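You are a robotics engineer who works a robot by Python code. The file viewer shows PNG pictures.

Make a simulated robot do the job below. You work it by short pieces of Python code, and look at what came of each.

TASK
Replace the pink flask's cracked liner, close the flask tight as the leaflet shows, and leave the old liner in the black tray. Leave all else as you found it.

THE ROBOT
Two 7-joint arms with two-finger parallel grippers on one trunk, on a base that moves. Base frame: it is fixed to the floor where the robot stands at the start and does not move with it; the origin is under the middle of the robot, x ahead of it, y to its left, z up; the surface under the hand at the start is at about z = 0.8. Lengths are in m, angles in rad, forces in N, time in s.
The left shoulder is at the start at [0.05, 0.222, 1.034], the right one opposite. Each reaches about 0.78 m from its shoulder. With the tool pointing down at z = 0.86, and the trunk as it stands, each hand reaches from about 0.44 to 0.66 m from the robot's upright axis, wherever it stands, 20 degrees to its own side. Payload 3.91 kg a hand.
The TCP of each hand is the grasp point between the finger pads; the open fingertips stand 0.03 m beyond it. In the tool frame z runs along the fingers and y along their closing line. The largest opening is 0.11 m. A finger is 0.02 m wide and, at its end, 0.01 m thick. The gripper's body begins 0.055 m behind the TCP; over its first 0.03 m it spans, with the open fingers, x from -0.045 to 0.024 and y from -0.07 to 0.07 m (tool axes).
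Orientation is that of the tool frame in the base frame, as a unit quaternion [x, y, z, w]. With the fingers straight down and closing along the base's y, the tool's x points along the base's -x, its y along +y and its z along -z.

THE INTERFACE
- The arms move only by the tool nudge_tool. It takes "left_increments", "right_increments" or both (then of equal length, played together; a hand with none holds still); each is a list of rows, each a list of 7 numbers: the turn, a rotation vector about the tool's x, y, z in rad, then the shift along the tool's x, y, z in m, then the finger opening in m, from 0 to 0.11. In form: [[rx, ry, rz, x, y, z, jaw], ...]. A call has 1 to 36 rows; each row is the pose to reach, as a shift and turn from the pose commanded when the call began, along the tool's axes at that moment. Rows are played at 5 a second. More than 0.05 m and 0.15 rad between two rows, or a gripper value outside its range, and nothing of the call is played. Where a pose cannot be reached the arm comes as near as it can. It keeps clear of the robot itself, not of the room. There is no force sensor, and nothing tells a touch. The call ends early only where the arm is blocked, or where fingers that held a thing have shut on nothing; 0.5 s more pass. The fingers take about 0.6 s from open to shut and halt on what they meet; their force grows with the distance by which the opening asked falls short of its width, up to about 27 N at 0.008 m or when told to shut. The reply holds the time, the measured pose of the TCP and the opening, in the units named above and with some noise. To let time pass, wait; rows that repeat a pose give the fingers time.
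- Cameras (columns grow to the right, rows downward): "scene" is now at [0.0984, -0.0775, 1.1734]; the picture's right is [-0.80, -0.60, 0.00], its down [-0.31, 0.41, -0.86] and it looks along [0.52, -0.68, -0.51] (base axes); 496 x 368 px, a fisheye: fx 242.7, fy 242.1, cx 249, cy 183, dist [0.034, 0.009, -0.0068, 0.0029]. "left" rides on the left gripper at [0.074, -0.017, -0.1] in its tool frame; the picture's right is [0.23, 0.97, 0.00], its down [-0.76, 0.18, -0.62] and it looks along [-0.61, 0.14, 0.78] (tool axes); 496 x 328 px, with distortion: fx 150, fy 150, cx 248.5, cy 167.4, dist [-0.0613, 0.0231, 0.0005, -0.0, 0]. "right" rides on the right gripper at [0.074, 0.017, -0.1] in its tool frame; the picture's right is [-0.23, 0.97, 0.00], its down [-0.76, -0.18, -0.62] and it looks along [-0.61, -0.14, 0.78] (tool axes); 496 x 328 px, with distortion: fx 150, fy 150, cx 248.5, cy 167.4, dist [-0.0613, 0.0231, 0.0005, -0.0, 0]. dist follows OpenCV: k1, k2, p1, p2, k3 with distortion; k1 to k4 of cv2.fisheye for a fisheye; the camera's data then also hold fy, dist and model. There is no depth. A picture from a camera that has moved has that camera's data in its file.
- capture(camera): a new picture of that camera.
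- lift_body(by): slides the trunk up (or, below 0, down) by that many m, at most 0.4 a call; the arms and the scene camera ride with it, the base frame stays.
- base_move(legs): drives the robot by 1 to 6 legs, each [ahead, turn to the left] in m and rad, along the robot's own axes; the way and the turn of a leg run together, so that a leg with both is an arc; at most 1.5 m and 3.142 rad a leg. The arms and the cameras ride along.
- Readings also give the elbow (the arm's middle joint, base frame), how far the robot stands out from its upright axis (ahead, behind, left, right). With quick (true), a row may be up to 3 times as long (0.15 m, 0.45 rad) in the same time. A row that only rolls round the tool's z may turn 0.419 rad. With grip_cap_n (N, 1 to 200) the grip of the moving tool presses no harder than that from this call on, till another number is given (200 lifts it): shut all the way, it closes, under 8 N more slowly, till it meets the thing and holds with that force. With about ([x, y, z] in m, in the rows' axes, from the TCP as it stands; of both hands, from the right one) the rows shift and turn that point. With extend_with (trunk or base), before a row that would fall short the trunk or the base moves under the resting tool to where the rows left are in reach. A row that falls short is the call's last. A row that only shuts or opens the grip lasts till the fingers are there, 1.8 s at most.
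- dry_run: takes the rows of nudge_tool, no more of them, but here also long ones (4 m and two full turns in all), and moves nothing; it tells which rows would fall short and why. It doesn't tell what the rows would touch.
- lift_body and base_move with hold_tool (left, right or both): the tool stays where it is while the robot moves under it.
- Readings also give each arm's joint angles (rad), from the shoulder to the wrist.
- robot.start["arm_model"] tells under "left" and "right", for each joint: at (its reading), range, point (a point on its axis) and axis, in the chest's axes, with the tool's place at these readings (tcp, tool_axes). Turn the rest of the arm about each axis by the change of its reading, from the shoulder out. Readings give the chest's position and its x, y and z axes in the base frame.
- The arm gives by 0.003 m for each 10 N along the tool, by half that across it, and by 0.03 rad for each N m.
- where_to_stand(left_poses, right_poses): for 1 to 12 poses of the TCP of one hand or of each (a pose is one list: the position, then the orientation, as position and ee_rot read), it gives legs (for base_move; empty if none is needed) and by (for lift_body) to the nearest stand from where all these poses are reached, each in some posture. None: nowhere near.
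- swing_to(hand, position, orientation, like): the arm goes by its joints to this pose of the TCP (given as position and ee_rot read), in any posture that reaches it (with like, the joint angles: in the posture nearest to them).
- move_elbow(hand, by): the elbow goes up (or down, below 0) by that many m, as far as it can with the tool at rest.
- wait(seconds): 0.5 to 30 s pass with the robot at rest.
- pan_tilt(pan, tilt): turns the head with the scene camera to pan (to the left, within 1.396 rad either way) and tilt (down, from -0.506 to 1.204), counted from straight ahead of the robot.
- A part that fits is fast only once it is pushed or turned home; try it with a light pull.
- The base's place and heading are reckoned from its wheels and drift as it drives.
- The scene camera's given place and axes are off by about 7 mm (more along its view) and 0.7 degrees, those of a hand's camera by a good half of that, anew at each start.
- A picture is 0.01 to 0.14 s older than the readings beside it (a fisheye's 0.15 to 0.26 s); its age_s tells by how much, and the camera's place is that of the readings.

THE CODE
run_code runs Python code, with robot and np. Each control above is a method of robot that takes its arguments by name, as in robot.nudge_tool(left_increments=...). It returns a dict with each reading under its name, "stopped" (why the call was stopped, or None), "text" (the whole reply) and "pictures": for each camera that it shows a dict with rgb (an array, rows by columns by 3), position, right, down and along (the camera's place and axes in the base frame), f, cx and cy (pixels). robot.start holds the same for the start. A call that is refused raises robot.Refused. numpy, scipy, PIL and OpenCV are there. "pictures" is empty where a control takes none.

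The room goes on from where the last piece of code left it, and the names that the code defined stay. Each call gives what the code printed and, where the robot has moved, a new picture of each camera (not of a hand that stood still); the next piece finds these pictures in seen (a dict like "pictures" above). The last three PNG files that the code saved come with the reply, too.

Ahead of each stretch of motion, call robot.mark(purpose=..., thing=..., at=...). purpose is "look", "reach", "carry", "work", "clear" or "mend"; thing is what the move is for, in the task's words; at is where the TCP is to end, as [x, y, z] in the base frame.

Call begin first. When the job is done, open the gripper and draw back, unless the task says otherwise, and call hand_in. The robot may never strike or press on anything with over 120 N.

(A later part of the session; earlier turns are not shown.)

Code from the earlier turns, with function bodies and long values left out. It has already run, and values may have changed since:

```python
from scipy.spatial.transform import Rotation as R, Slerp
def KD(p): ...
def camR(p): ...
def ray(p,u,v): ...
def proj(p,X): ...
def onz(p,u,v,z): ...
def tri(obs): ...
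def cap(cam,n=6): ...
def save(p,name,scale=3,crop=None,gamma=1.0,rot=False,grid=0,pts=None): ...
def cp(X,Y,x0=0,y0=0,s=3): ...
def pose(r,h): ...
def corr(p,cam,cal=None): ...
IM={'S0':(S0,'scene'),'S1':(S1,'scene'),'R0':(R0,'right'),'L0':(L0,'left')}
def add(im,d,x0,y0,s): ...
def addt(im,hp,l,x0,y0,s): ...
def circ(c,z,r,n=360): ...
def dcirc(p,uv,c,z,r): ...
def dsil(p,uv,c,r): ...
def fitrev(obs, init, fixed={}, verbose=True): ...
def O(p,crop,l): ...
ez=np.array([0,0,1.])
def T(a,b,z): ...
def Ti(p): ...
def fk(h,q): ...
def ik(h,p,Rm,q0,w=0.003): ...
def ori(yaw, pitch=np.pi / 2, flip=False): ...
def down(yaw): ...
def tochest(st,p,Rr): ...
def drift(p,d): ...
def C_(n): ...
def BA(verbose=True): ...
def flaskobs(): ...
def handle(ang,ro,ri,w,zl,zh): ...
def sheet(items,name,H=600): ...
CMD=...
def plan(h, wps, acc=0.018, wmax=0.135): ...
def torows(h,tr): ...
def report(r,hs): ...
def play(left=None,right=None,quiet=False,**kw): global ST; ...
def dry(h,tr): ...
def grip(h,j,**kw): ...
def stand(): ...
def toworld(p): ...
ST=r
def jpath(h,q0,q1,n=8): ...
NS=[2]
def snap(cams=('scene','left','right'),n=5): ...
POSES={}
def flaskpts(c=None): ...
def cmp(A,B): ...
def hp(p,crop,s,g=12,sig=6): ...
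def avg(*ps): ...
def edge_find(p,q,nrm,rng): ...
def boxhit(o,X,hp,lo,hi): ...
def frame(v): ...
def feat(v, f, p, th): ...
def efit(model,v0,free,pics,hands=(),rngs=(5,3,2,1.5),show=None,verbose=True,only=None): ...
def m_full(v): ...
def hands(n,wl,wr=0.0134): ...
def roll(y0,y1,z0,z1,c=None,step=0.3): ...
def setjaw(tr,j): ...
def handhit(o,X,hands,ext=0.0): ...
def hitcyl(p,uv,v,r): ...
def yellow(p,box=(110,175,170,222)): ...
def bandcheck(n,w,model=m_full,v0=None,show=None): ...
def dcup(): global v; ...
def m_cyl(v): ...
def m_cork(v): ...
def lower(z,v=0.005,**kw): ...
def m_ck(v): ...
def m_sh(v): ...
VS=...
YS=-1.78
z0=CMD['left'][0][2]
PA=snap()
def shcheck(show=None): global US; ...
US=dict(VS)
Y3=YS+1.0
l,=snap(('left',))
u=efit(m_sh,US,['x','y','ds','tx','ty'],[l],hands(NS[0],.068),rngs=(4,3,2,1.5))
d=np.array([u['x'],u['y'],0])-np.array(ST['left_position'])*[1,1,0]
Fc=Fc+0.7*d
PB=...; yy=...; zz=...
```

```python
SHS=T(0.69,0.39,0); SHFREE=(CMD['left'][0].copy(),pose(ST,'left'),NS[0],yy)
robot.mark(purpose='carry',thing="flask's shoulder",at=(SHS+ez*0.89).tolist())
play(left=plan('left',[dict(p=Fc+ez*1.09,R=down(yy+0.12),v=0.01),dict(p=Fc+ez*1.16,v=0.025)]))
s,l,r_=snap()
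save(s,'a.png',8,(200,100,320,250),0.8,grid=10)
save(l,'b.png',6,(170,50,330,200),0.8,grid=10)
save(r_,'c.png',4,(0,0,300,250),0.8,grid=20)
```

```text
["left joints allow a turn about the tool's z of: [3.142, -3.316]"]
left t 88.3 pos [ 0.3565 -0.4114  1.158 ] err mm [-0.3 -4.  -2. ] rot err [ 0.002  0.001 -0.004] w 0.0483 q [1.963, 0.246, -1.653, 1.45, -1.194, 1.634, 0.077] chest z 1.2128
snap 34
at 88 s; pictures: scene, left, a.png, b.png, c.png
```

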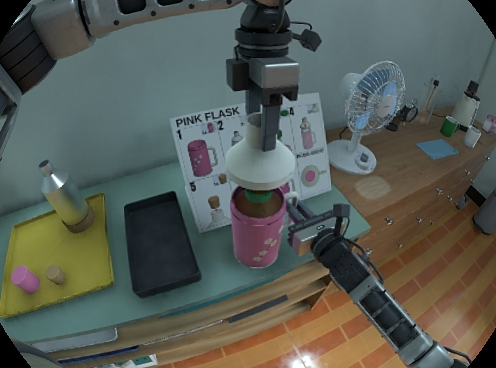

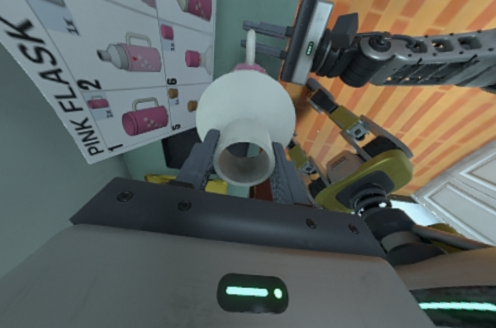

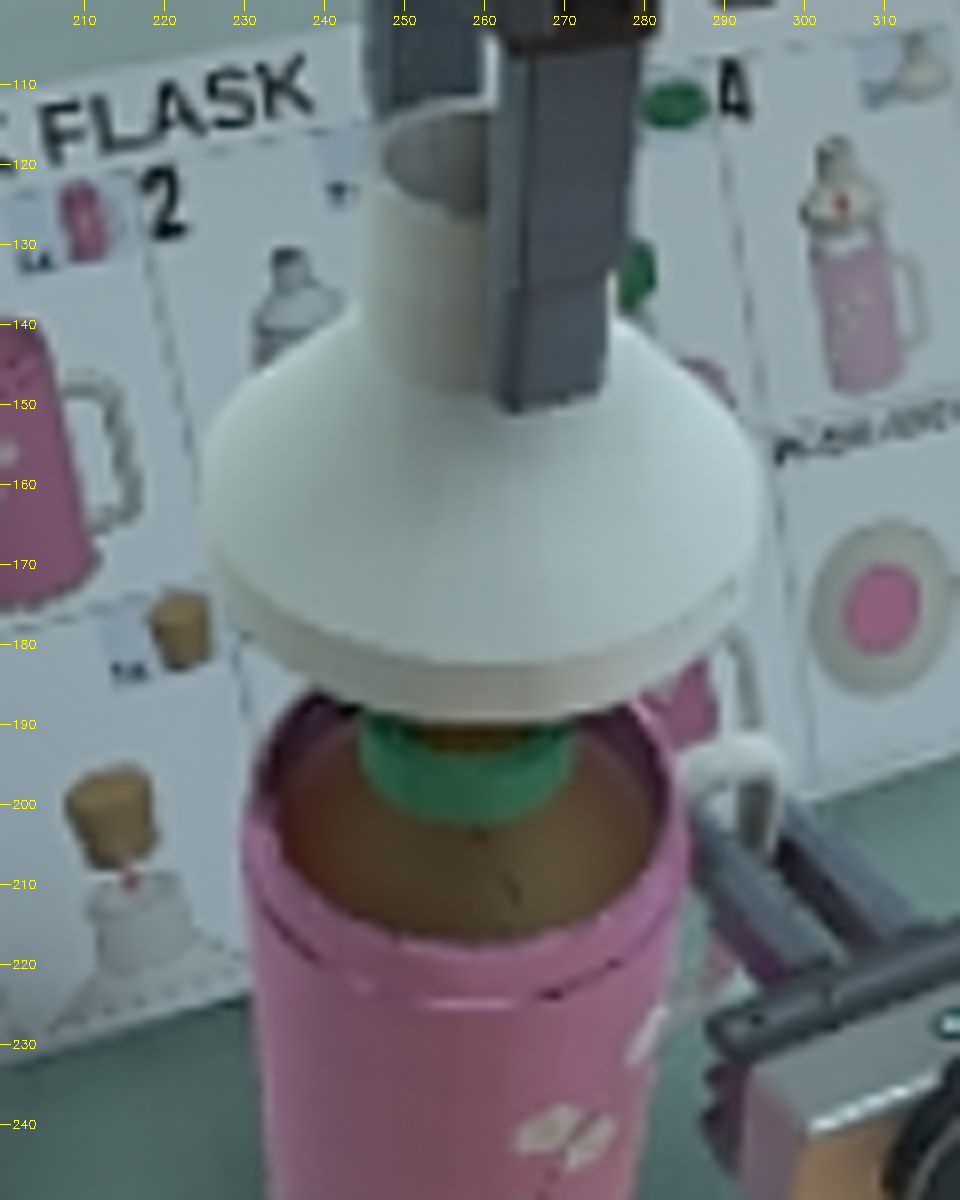

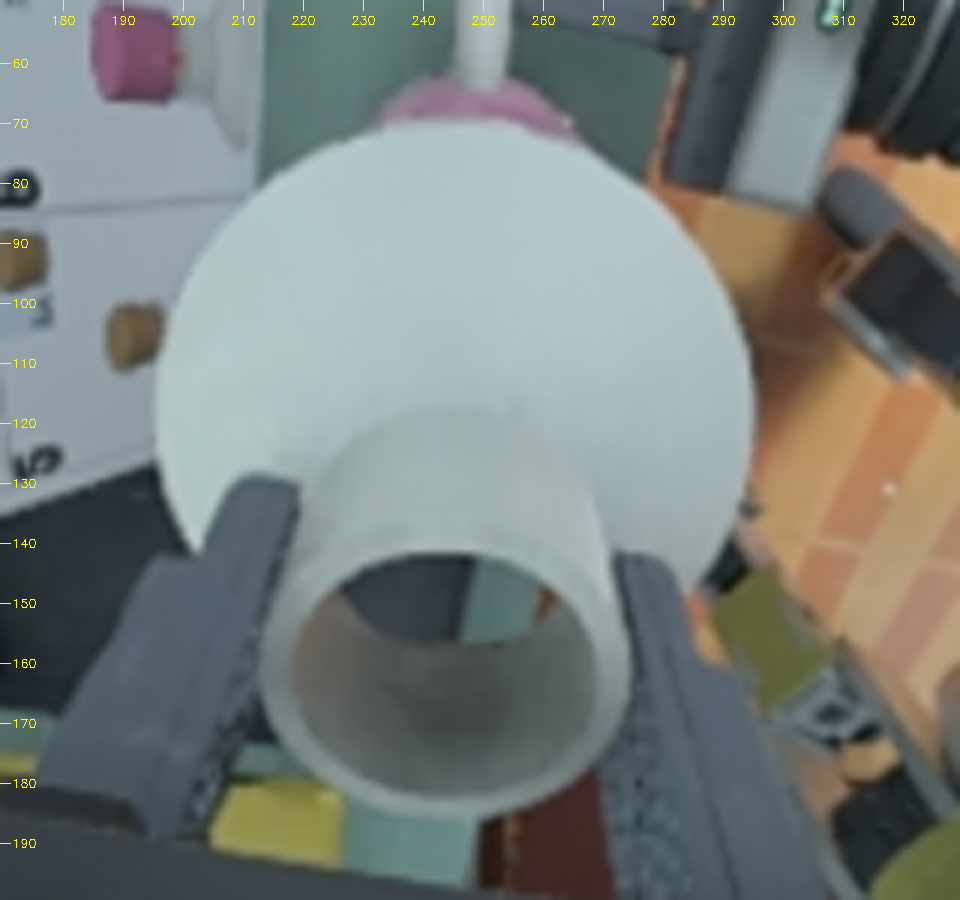

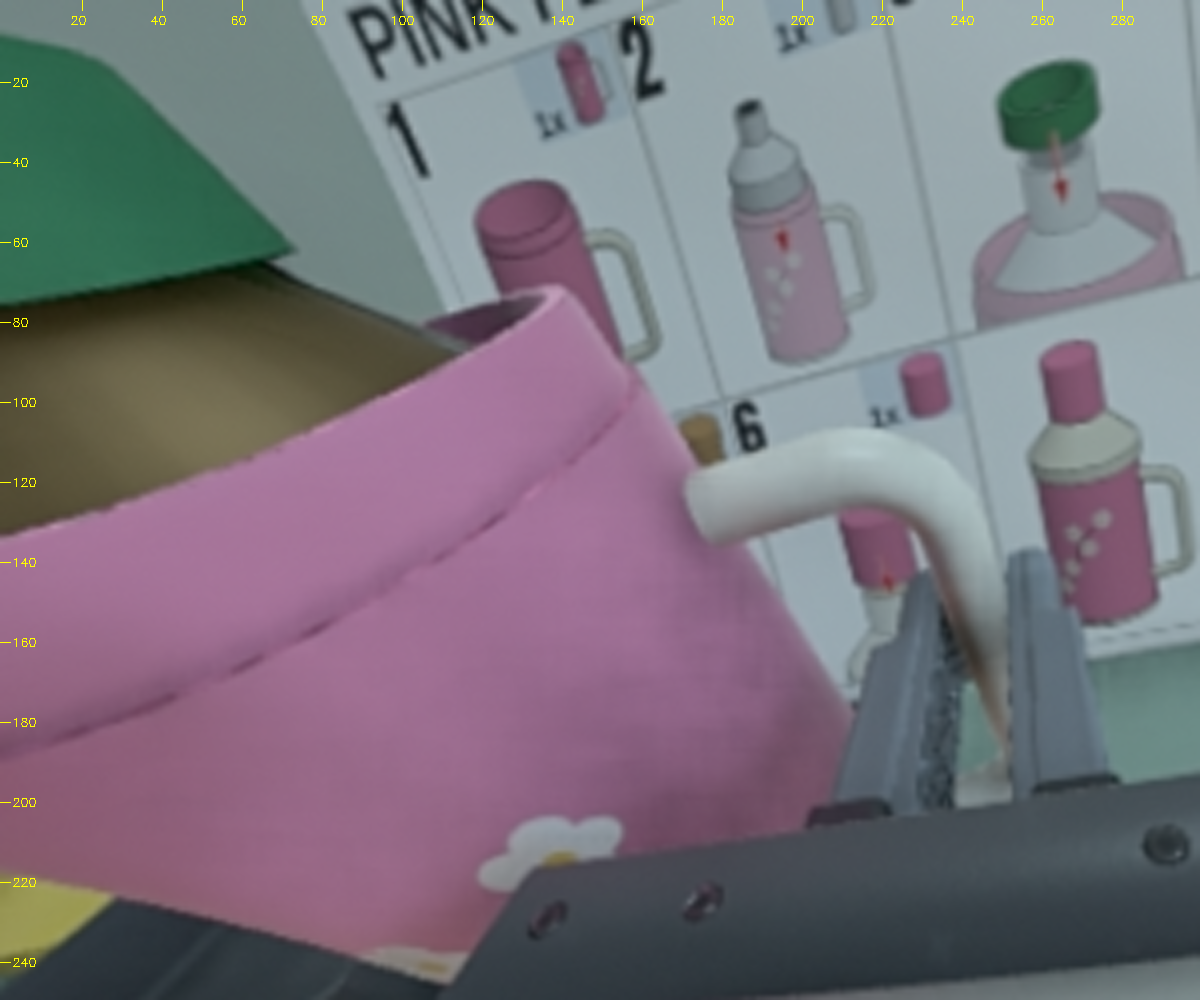

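```python
tr=plan('left',[dict(p=T(0.51,-0.05,1.15),R=down(0.9),blend=0.08),dict(p=T(0.585,0.29,1.02),R=down(0.35),blend=0.06),dict(p=SHS+ez*0.995,R=down(0.2),blend=0.03),dict(p=SHS+ez*0.903,v=0.03),dict(p=SHS+ez*0.8885,v=0.006)])
dry('left',tr); play(left=tr)
s,l,r_=snap()
save(s,'a.png',10,(210,150,310,250),0.8,grid=10)
save(l,'b.png',3,None,0.8,grid=20)
```

```text
24 rows: every row is in reach
["left joints allow a turn about the tool's z of: [0.349, -5.585]"]
left t 93.5 pos [0.7867 0.1015 0.8901] err mm [ 0.7 -0.8  1.6] rot err [ 0.002  0.    -0.002] w 0.0483 q [1.424, 1.419, -1.983, 0.918, -1.229, 1.124, -2.634] chest z 1.2137
snap 35
at 94 s; pictures: scene, left, a.png, b.png
```

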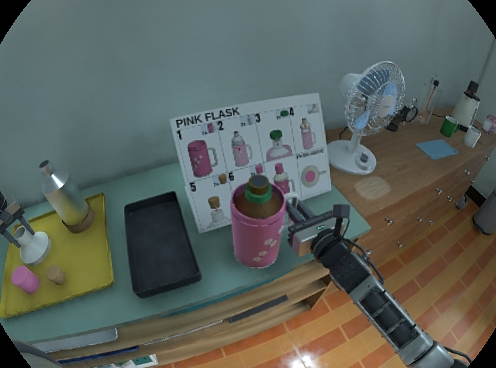

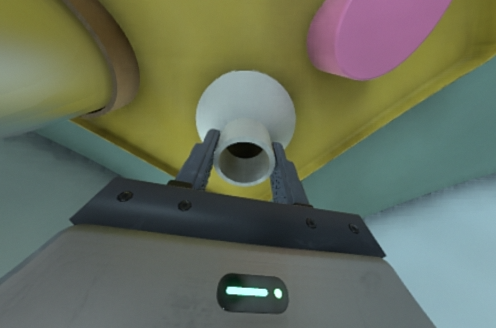

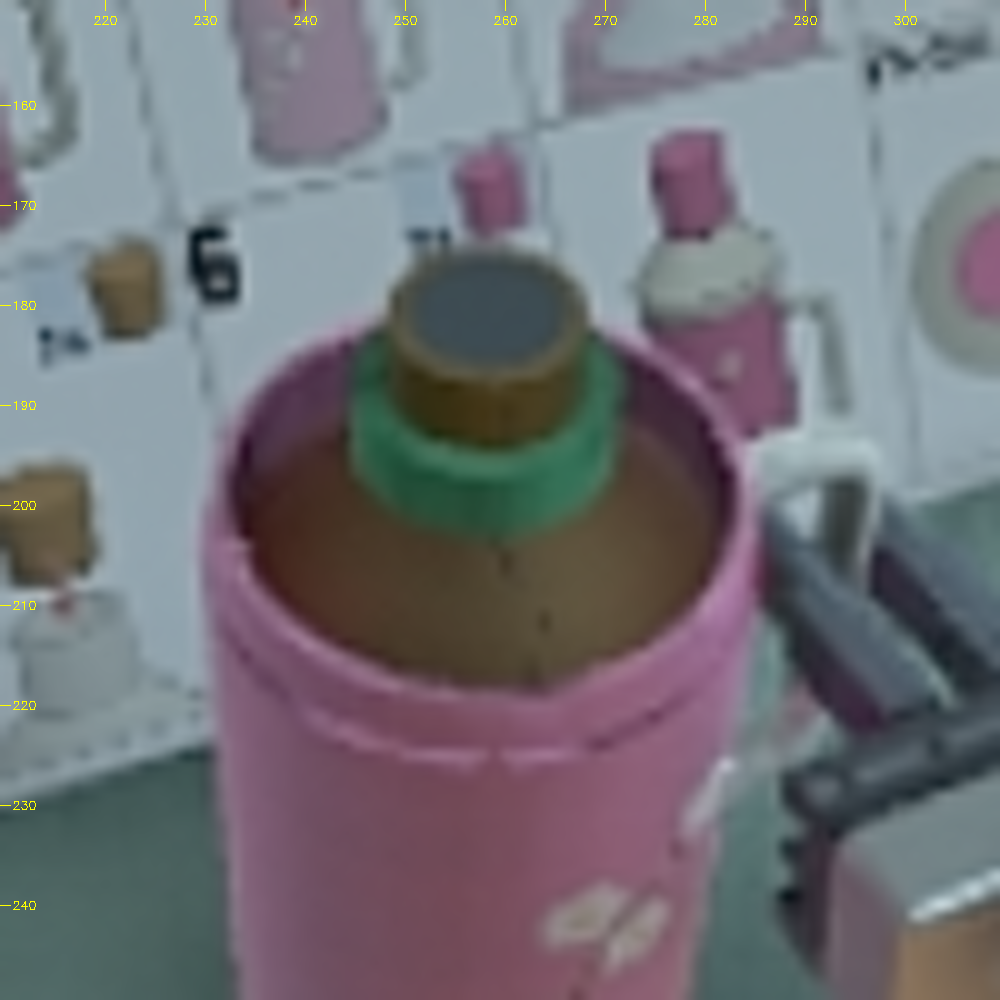

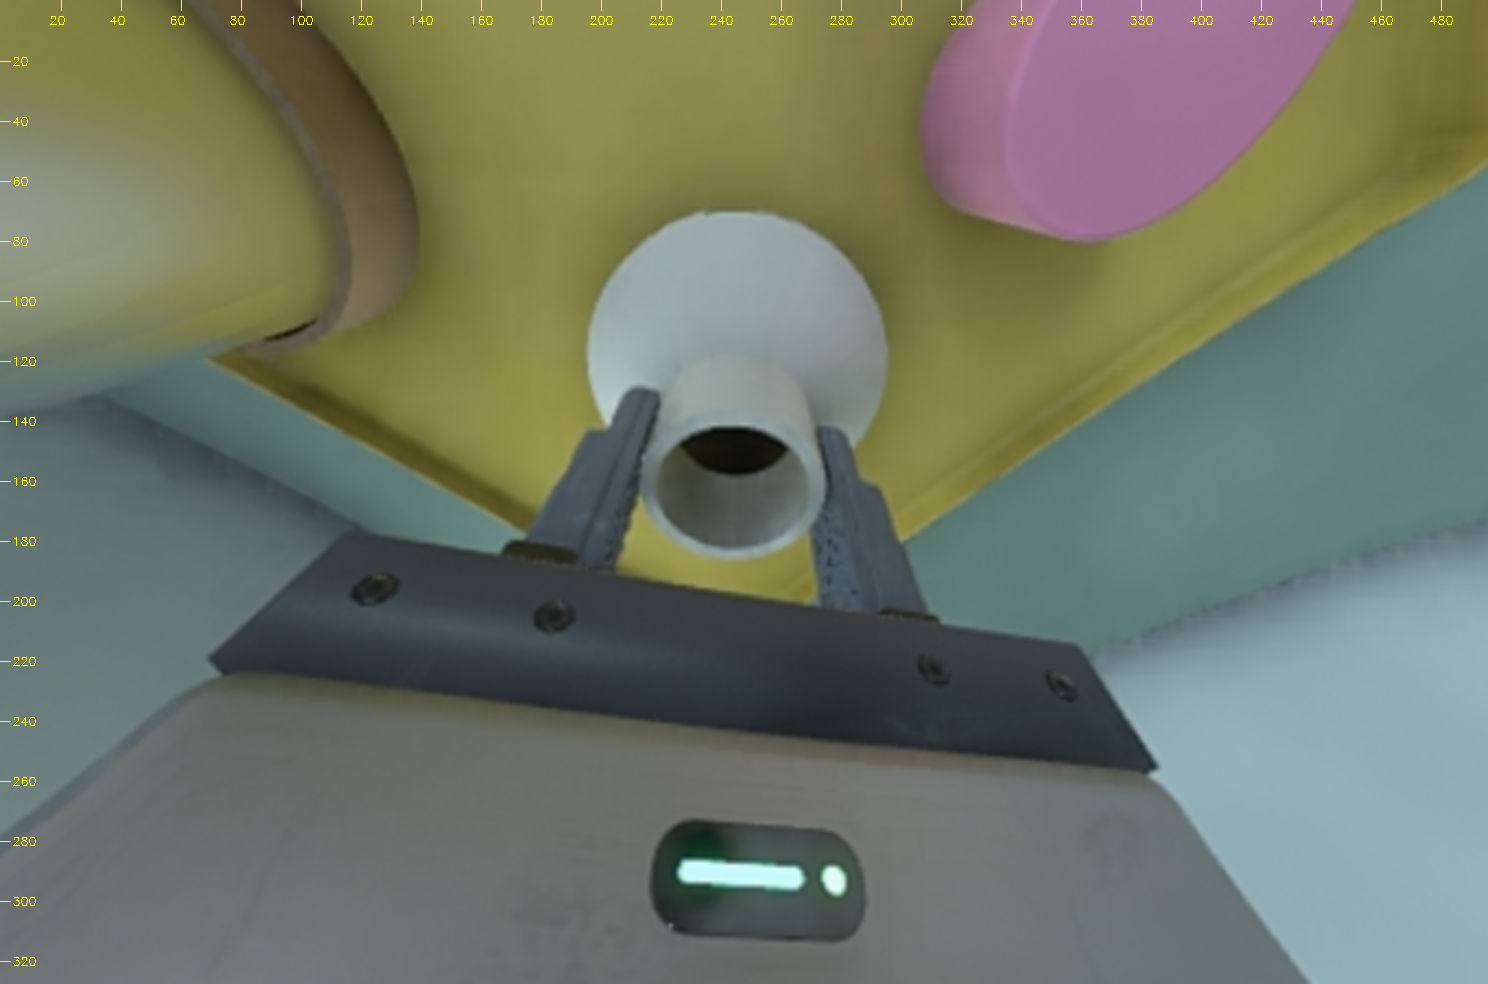

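```python
SHREST=(CMD['left'][0].copy(),pose(ST,'left'),NS[0])
def m_open(v):
    fs={'bot':('c',v['z0'],v['rb']),'body':('s',v['z0']+.01,v['z1']-.01,v['rb']),'to':('c',v['zt'],v['rto']),'ti':('c',v['zt'],v['rti']),'lip':('s',v['z1']+.002,v['zt'],v['rto']),
        'g1':('c',v['zg1'],v['rg']),'g2':('c',v['zg2'],v['rg']),'gs':('s',v['zg1'],v['zg2'],v['rg']),'l2':('c',v['zl'],v['rl']),'ls':('s',v['zg2'],v['zl'],v['rl']),'li':('c',v['zl'],v['rli'])}
    return fs,[(v['z0'],v['rb']),(v['z1'],v['rb']),(v['z1']+1e-4,v['rto']),(v['zt'],v['rto']),(v['zt']+1e-4,.035),(v['zg1']-1e-4,.02),(v['zg1'],v['rg']),(v['zg2'],v['rg']),(v['zg2']+1e-4,v['rl']),(v['zl'],v['rl'])]
VO=dict(VS,x=.355,y=-.409,zt=.989,rto=.054,rti=.051,zg1=1.003,zg2=1.016,rg=.026,zl=1.035,rl=.018,rli=.014)
SHELL=['bot','body','to','ti','lip']
VO=efit(m_open,VO,['x','y','tx','ty','zt','rto','rti'],[s,r_],hands(35,.048),rngs=(4,3,2,1.5),only=[SHELL,['body','to','lip']])
VO=efit(m_open,VO,['zg1','zg2','rg','zl','rl','rli'],[s],hands(35,.048),rngs=(2,2,1.5),show='a.png')
u=efit(m_open,VO,['zg1','zg2','rg'],[r_],hands(35,.048),rngs=(8,5,3,2,1.5),show='b.png')
```

```text
{'x': 0.3584, 'y': -0.4133, 'tx': 0.0134, 'ty': 0.0158, 'zt': 0.9851, 'rto': 0.0493, 'rti': 0.0496} n 552 med 0.19
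{'zg1': 0.9978, 'zg2': 1.0201, 'rg': 0.0251, 'zl': 1.0298, 'rl': 0.0185, 'rli': 0.0184} n 1032 med 0.15
{'zg1': 1.0004, 'zg2': 1.0208, 'rg': 0.0196} n 179 med 0.09
at 94 s; pictures: a.png, b.png
```

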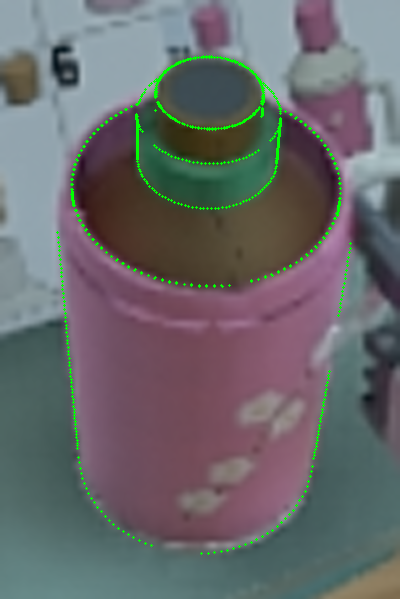

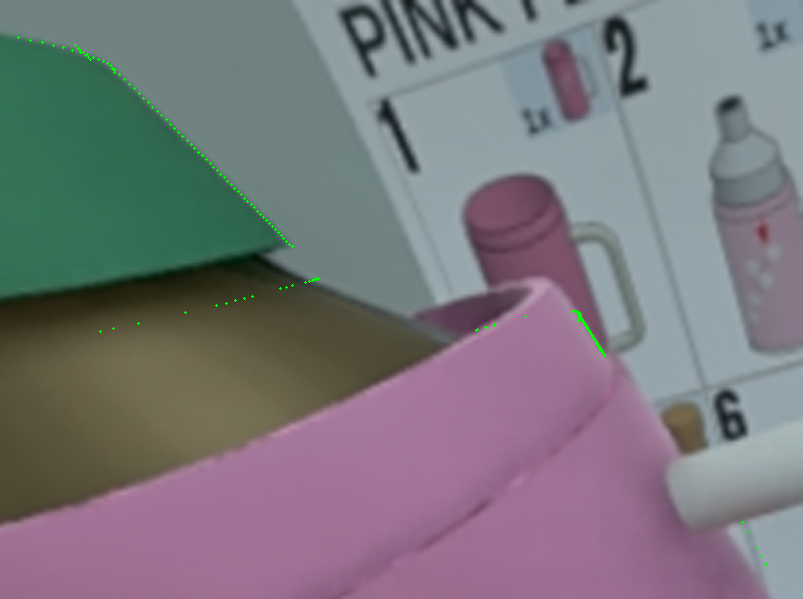

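```python
obs=O(s,(210,150,10),[('zt','rti',[(227,490),(738,490),(490,690),(290,372),(680,385)]),('zl','rl',[(386,308),(589,308),(490,243),(490,383)]),('zg2','rg',[(348,400),(626,385),(487,484)]),('zg1','rg',[(487,539)]),(None,'rb',[(214,700),(230,950),(737,700),(706,950)]),('z1','rb',[(490,758)])])
obs+=O(C_('R34'),(0,0,4),[('zt','rto',[(0,538),(280,447),(480,345),(560,286)]),('z1','rb',[(0,757),(300,640),(560,472)]),('zg1','rg',[(0,305),(150,283),(297,250)]),('zg2','rg',[(0,35),(100,62)]),(None,'rg',[(150,108),(250,203)]),(None,'rb',[(760,570),(840,690),(120,898),(350,950)]),(None,'rto',[(600,335)])])
w=fitrev(obs,dict(x=.355,y=-.409,zt=.989,rto=.054,rti=.051,zg1=1.003,zg2=1.016,rg=.026,zl=1.035,rl=.018,z1=.976),dict(rb=.0559))
VO=dict(VS,**w,rli=.0145); VO.update(tx=0,ty=0)
def allpts(model,v,p):
    th=(np.arange(60)+.5)*2*np.pi/60; return np.vstack([feat(v,f,p,th) for f in model(v)[0].values()])
sheet([(s,(220,160,300,275),allpts(m_open,VO,s)),(r_,(0,0,230,250),allpts(m_open,VO,r_))],'a.png',800)
```

```text
{'x': 0.3551, 'y': -0.4094, 'zt': 0.9908, 'rto': 0.0529, 'rti': 0.0487, 'zg1': 1.0048, 'zg2': 1.0199, 'rg': 0.0252, 'zl': 1.036, 'rl': 0.0181, 'z1': 0.9758} res [ 0.2 -0.2 -0.5  0.3  0.2  0.  -0.  -0.  -0.  -0.2 -0.3 -0.7 -0.5 -0.9 -0.1 -0.5  1.   1.   0.5 -0.8  0.4  0.5  0.8 -0.4 -0.4 -1.2 -0.1  1.6  0.2
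 -0.3 -0.6 -0.4 -0.8 -0.2 -0.8 -1.3  0.6]
at 94 s; pictures: a.png
```

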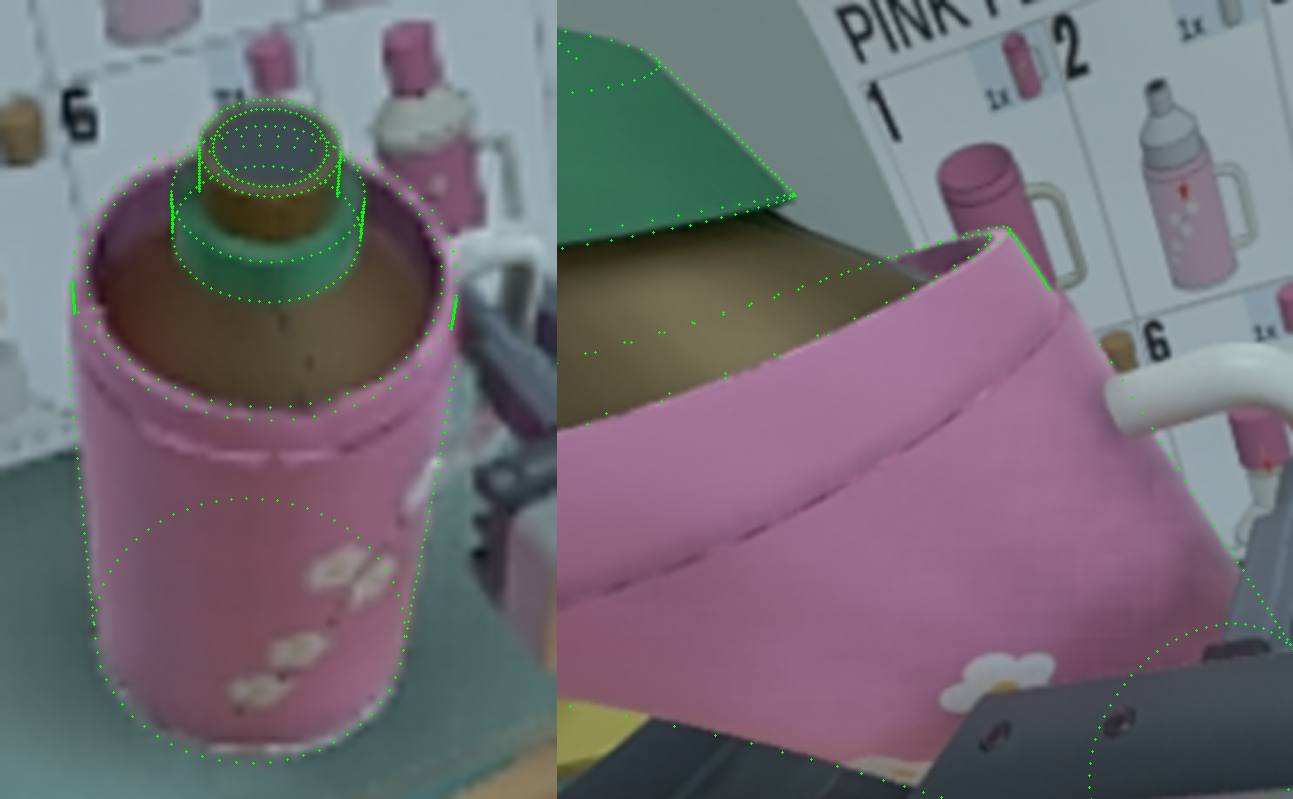

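```python
robot.mark(purpose='clear',thing="flask's shoulder",at=(SHS+ez*0.99).tolist())
grip('left',0.072)
snap(('left',)); NSH=NS[0]
F=np.array([.3551,-.4094,0]); OFFL=np.array([-0.0005,-0.0026,-0.0015])
robot.mark(purpose='reach',thing="green seal on the old liner",at=(F+ez*1.038).tolist())
YG=-0.8
tr=plan('left',[dict(p=SHS+ez*0.99,blend=0.04),dict(p=T(0.57,0.25,1.06),R=down(0.0),blend=0.06),dict(p=T(0.50,-0.08,1.12),R=down(-0.55),blend=0.08),dict(p=F-OFFL+ez*1.12,R=down(YG),blend=0.03),dict(p=F-OFFL+ez*1.0385,v=0.02)])
dry('left',tr); play(left=tr)
s,l,r_=snap()
save(l,'a.png',8,(170,50,330,200),0.8,grid=10,pts=proj(l,allpts(m_open,VO,l)))
save(r_,'b.png',4,(0,0,300,250),0.8,grid=20)
```

```text
["left joints allow a turn about the tool's z of: [0.349, -5.585]"]
left t 94.1 pos [0.7855 0.1015 0.8868] err mm [-0.5 -0.8 -1.7] rot err [ 0.002  0.    -0.002] w 0.0723 q [1.422, 1.421, -1.984, 0.925, -1.23, 1.119, -2.63] chest z 1.2138
snap 36
24 rows: every row is in reach
["left joints allow a turn about the tool's z of: [1.222, -5.236]"]
left t 99.3 pos [ 0.3568 -0.407   1.038 ] err mm [ 1.2 -0.2 -2. ] rot err [-0.003 -0.001 -0.001] w 0.0723 q [1.731, 0.279, -1.723, 1.58, -1.417, 1.463, -1.78] chest z 1.2121
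snap 37
at 99 s; pictures: scene, left, a.png, b.png
```

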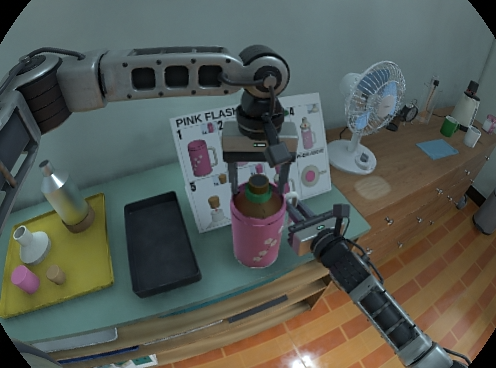

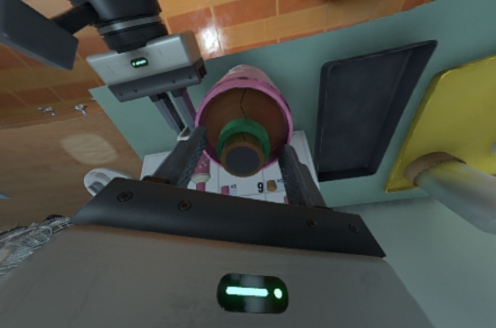

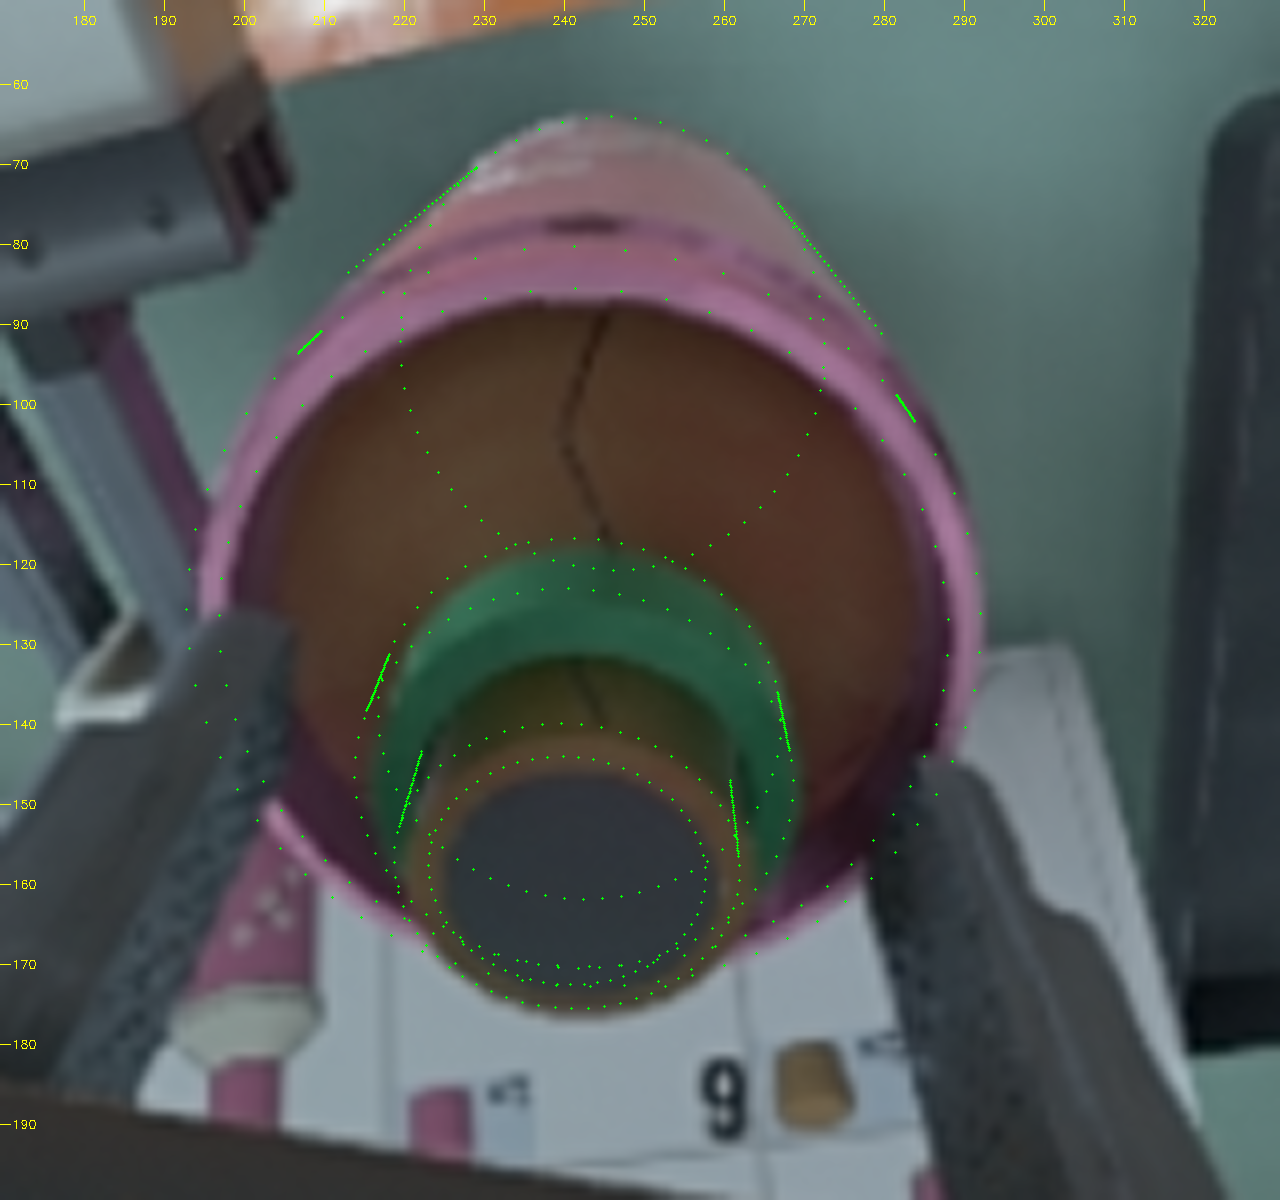

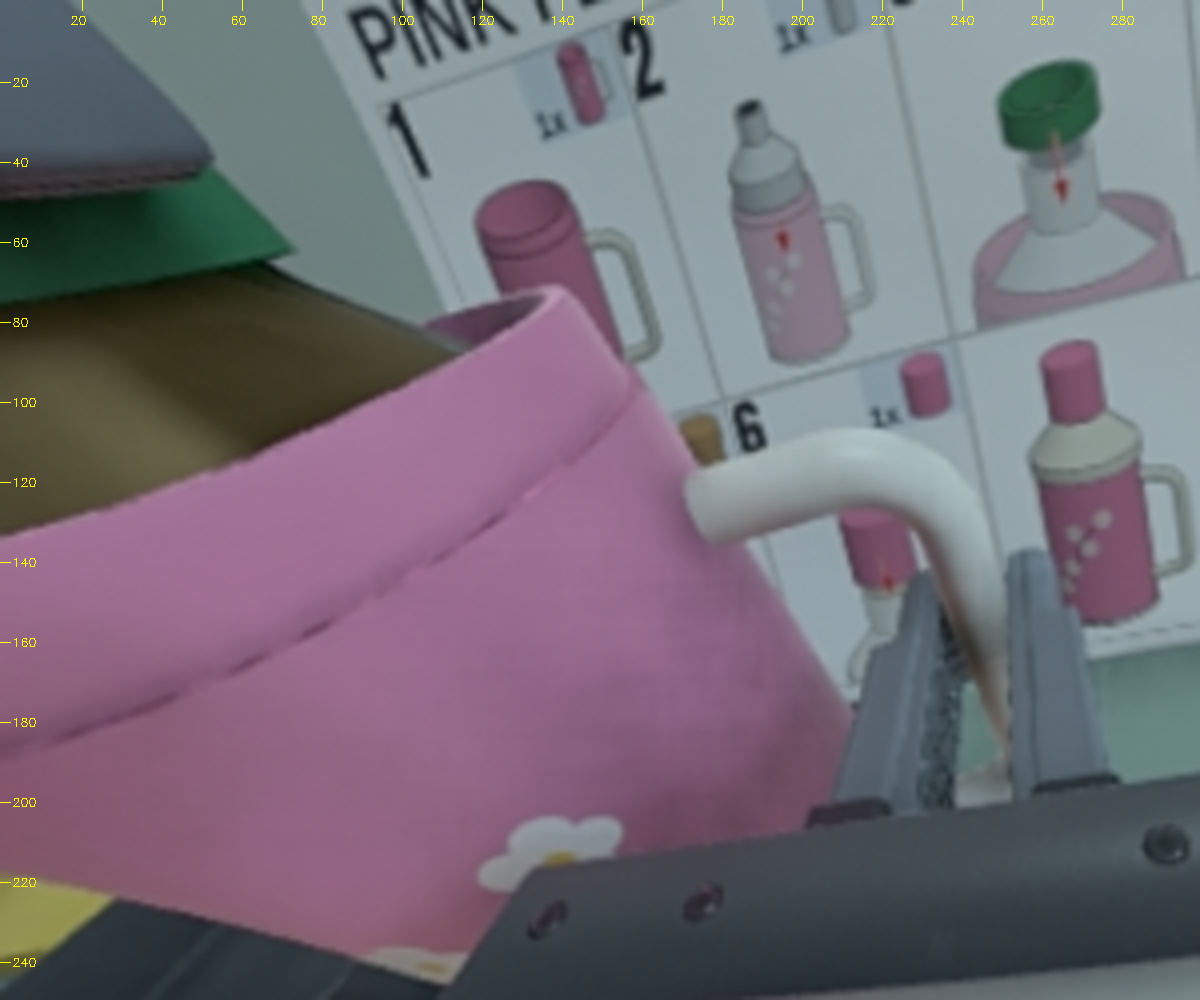

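```python
offs=[];rots=[]
for n in POSES:
    if 'L%d'%n in IM:
        p=IM['L%d'%n][0]; tp,tq=POSES[n][0]; offs.append(tq.inv().apply(p['position']-tp)); rots.append(tq.inv()*R.from_matrix(camR(p)))
offs=np.array(offs); MO=offs.mean(0); MR=R.concatenate(rots).mean(); print(MO,offs.std(0),np.std([(MR.inv()*q).as_rotvec() for q in rots],0))
def toolpose(n):
    p=IM['L%d'%n][0]; Q=R.from_matrix(camR(p))*MR.inv(); return p['position']-Q.apply(MO),Q
def intool(n,X): tp,Q=toolpose(n); return Q.inv().apply(np.array(X)-tp)
def axis_at(v,z): Q,o=frame(v); return Q.apply([0,0,z])+o
for n in (25,26,27,29,30,31,33):
    u=efit(m_sh,dict(US,ds=POSES[n][0][0][2]-1.06,x=POSES[n][0][0][0],y=POSES[n][0][0][1],tx=0,ty=0),['x','y','ds','tx','ty'],[C_('L%d'%n)],hands(n,.048),rngs=(3,2,1.5),only=[['b2','ni']],verbose=False)
    print(n,intool(n,axis_at(u,1.045+u['ds'])),intool(n,axis_at(u,.9755+u['ds'])))
print(toolpose(37)[0],POSES[37][0][0],CMD['left'][0])
u=efit(m_open,dict(VO,x=.3565),['x','y','dz'],[l],hands(37,.072),rngs=(2,1.5,1.5),only=[['ti','l2','li','body','bot']])
u=efit(m_open,u,['rto','rti','rl','rli','rg'],[l],hands(37,.072),rngs=(1.5,1.5),show='a.png'); VOL=u
print(intool(37,axis_at(u,1.0048)))
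```

```text
[ 0.0735 -0.0176 -0.1002] [0.001  0.0009 0.0008] [0.0012 0.0013 0.0016]
25 [0.0026 0.0005 0.0135] [0.0021 0.0001 0.083 ]
26 [0.0019 0.0005 0.0134] [0.0016 0.0003 0.0829]
27 [0.0021 0.0005 0.0131] [0.0017 0.0002 0.0826]
29 [0.0003 0.0005 0.0135] [-0.0003  0.0003  0.083 ]
30 [0.0002 0.0005 0.0138] [-0.0001  0.0001  0.0833]
31 [0.0003 0.0004 0.0135] [-0.0001 -0.0001  0.083 ]
33 [0.0014 0.0005 0.0134] [0.0008 0.0002 0.0829]
[ 0.3559 -0.4073  1.0398] [ 0.3568 -0.407   1.038 ] [ 0.3556 -0.4068  1.04  ]
{'x': 0.3563, 'y': -0.4089, 'dz': 0.0009} n 413 med 0.32
{'rto': 0.0522, 'rti': 0.0487, 'rl': 0.0181, 'rli': 0.0143, 'rg': 0.025} n 946 med 0.26
[-0.0014 -0.0008  0.0342]
at 99 s; pictures: a.png
```

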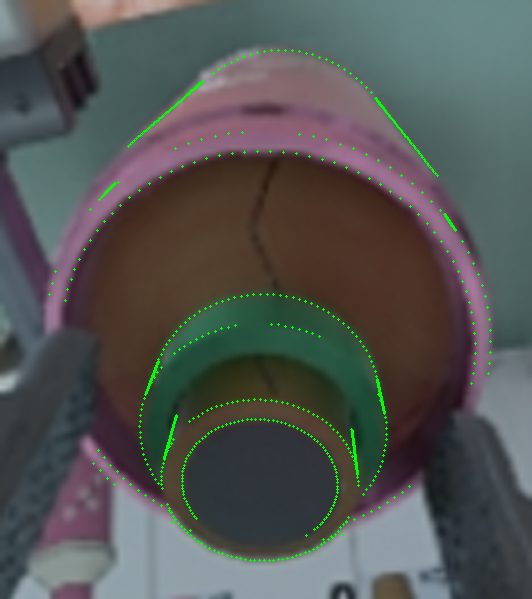

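```python
TC=np.array([0.0005,0.0004,0])
pg=CMD['left'][0]+CMD['left'][1].apply([-0.0016,-0.0012,0.0005])
robot.mark(purpose='work',thing="green seal on the old liner",at=(pg+ez*0.012).tolist())
play(left=[(pg,down(YG),0.064),(pg,down(YG),0.0)],grip_cap_n=16)
PA=snap(); RING0=(CMD['left'][0].copy(),toolpose(NS[0]),NS[0])
lower(pg[2]+0.012,0.005); PB=snap(); print(toolpose(NS[0])[0]-CMD['left'][0]); cmp(PA,PB)
```

```text
["left joints allow a turn about the tool's z of: [1.222, -5.236]"]
left t 100.6 pos [ 0.3547 -0.4091  1.0371] err mm [-1.2 -0.3 -2.4] rot err [-0.002  0.001 -0.001] w 0.0485 q [1.73, 0.274, -1.723, 1.569, -1.417, 1.463, -1.787] chest z 1.2121
snap 38
["left joints allow a turn about the tool's z of: [1.222, -5.236]"]
left t 101.7 pos [ 0.3551 -0.41    1.0502] err mm [-0.8 -1.2 -1.3] rot err [ 0.     0.    -0.001] w 0.0485 q [1.747, 0.271, -1.707, 1.562, -1.4, 1.484, -1.789] chest z 1.2121
snap 39
[ 0.     -0.0008 -0.0022]
at 102 s; pictures: scene, left, a.png, b.png, c.png
```

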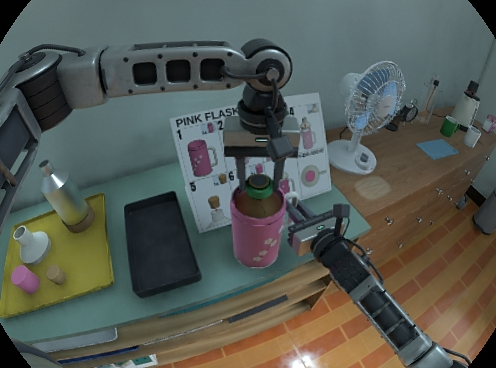

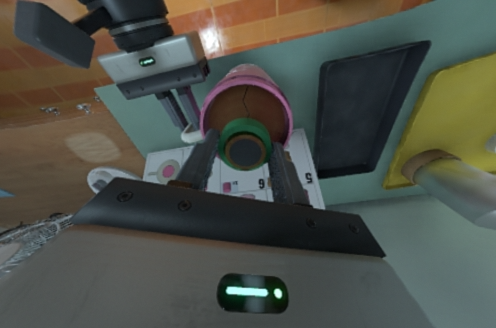

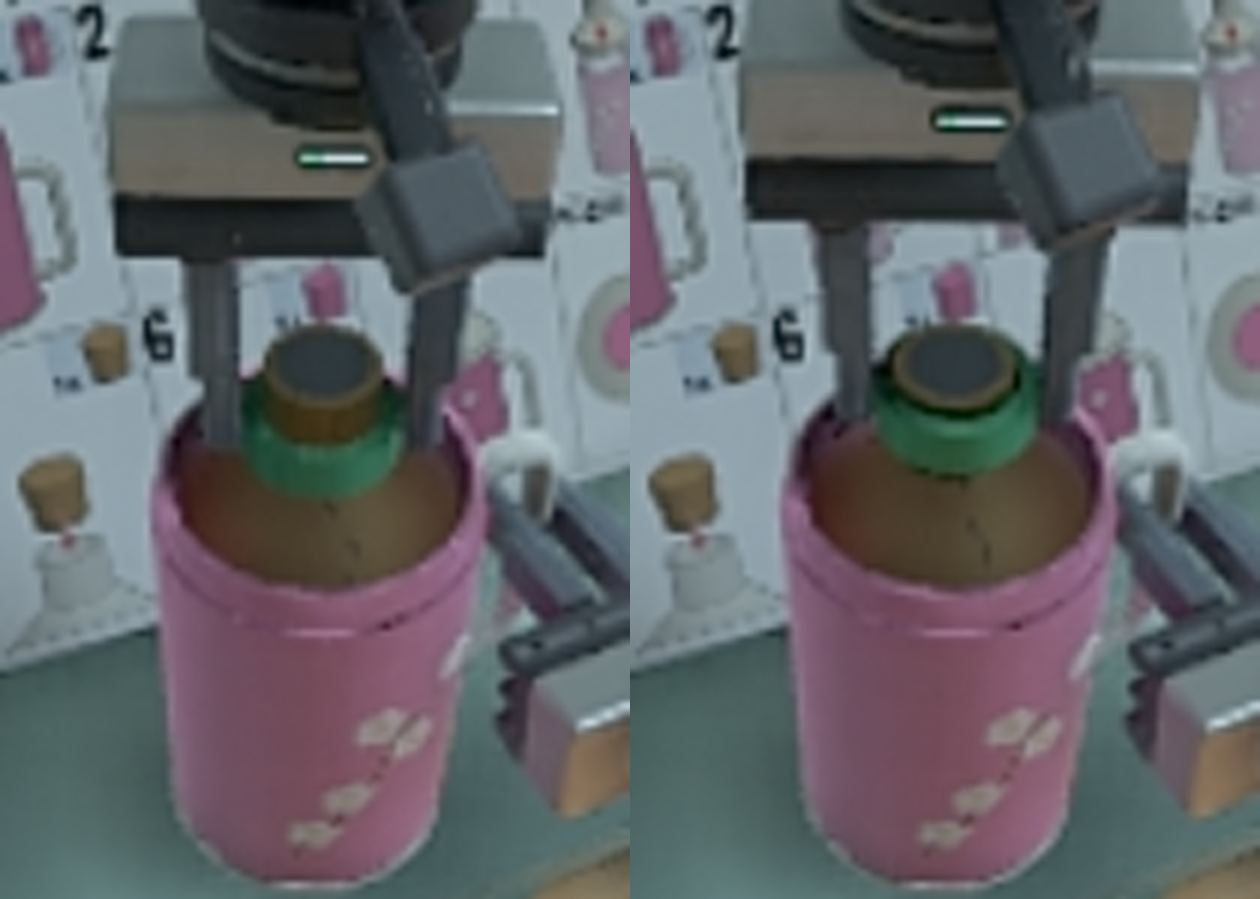

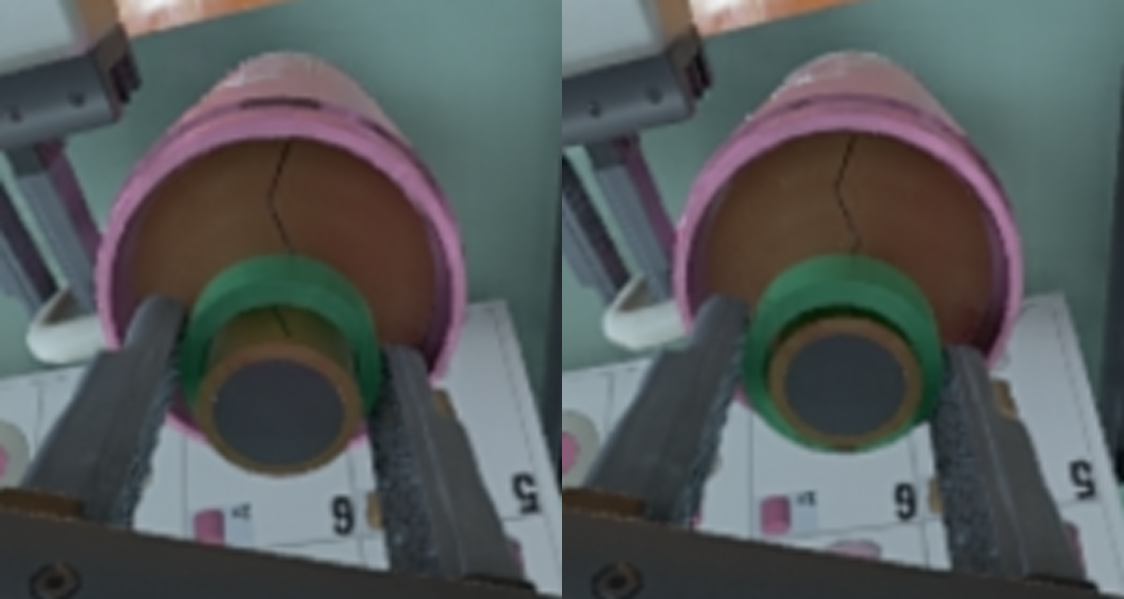

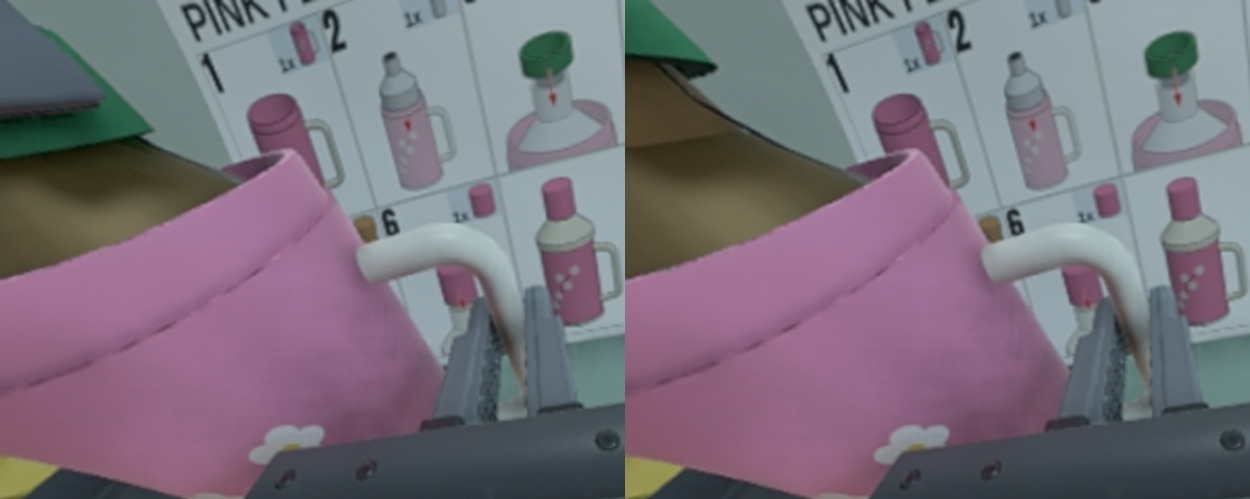

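```python
RINGS=T(0.575,0.19,0)
robot.mark(purpose='carry',thing="green seal",at=(RINGS+ez*0.838).tolist())
Fc=CMD['left'][0]*[1,1,0]
tr=plan('left',[dict(p=Fc+ez*1.075,v=0.012),dict(p=Fc+ez*1.115,v=0.025,blend=0.02),dict(p=T(0.51,-0.07,1.09),R=down(-0.45),blend=0.08),dict(p=RINGS+ez*0.93,R=down(0.0),blend=0.05),dict(p=RINGS+ez*0.852,v=0.03),dict(p=RINGS+ez*0.8378,v=0.006)])
dry('left',tr); play(left=tr)
s,l,r_=snap(); print(toolpose(NS[0])[0]-CMD['left'][0]); NOLD=NS[0]
save(s,'a.png',10,(210,150,310,250),0.8,grid=10)
save(l,'b.png',3,None,0.8,grid=20)
save(r_,'c.png',4,(0,0,300,250),0.8,grid=20)
```

```text
21 rows: every row is in reach
["left joints allow a turn about the tool's z of: [1.047, -4.712]"]
left t 106.2 pos [ 0.6047 -0.0429  0.8385] err mm [ 0.4 -3.   0.7] rot err [ 0.002  0.002 -0.004] w 0.0485 q [1.482, 1.466, -2.128, 1.819, -1.765, 0.953, -1.847] chest z 1.2135
snap 40
[-0.0009 -0.0033  0.    ]
at 106 s; pictures: scene, left, a.png, b.png, c.png
```

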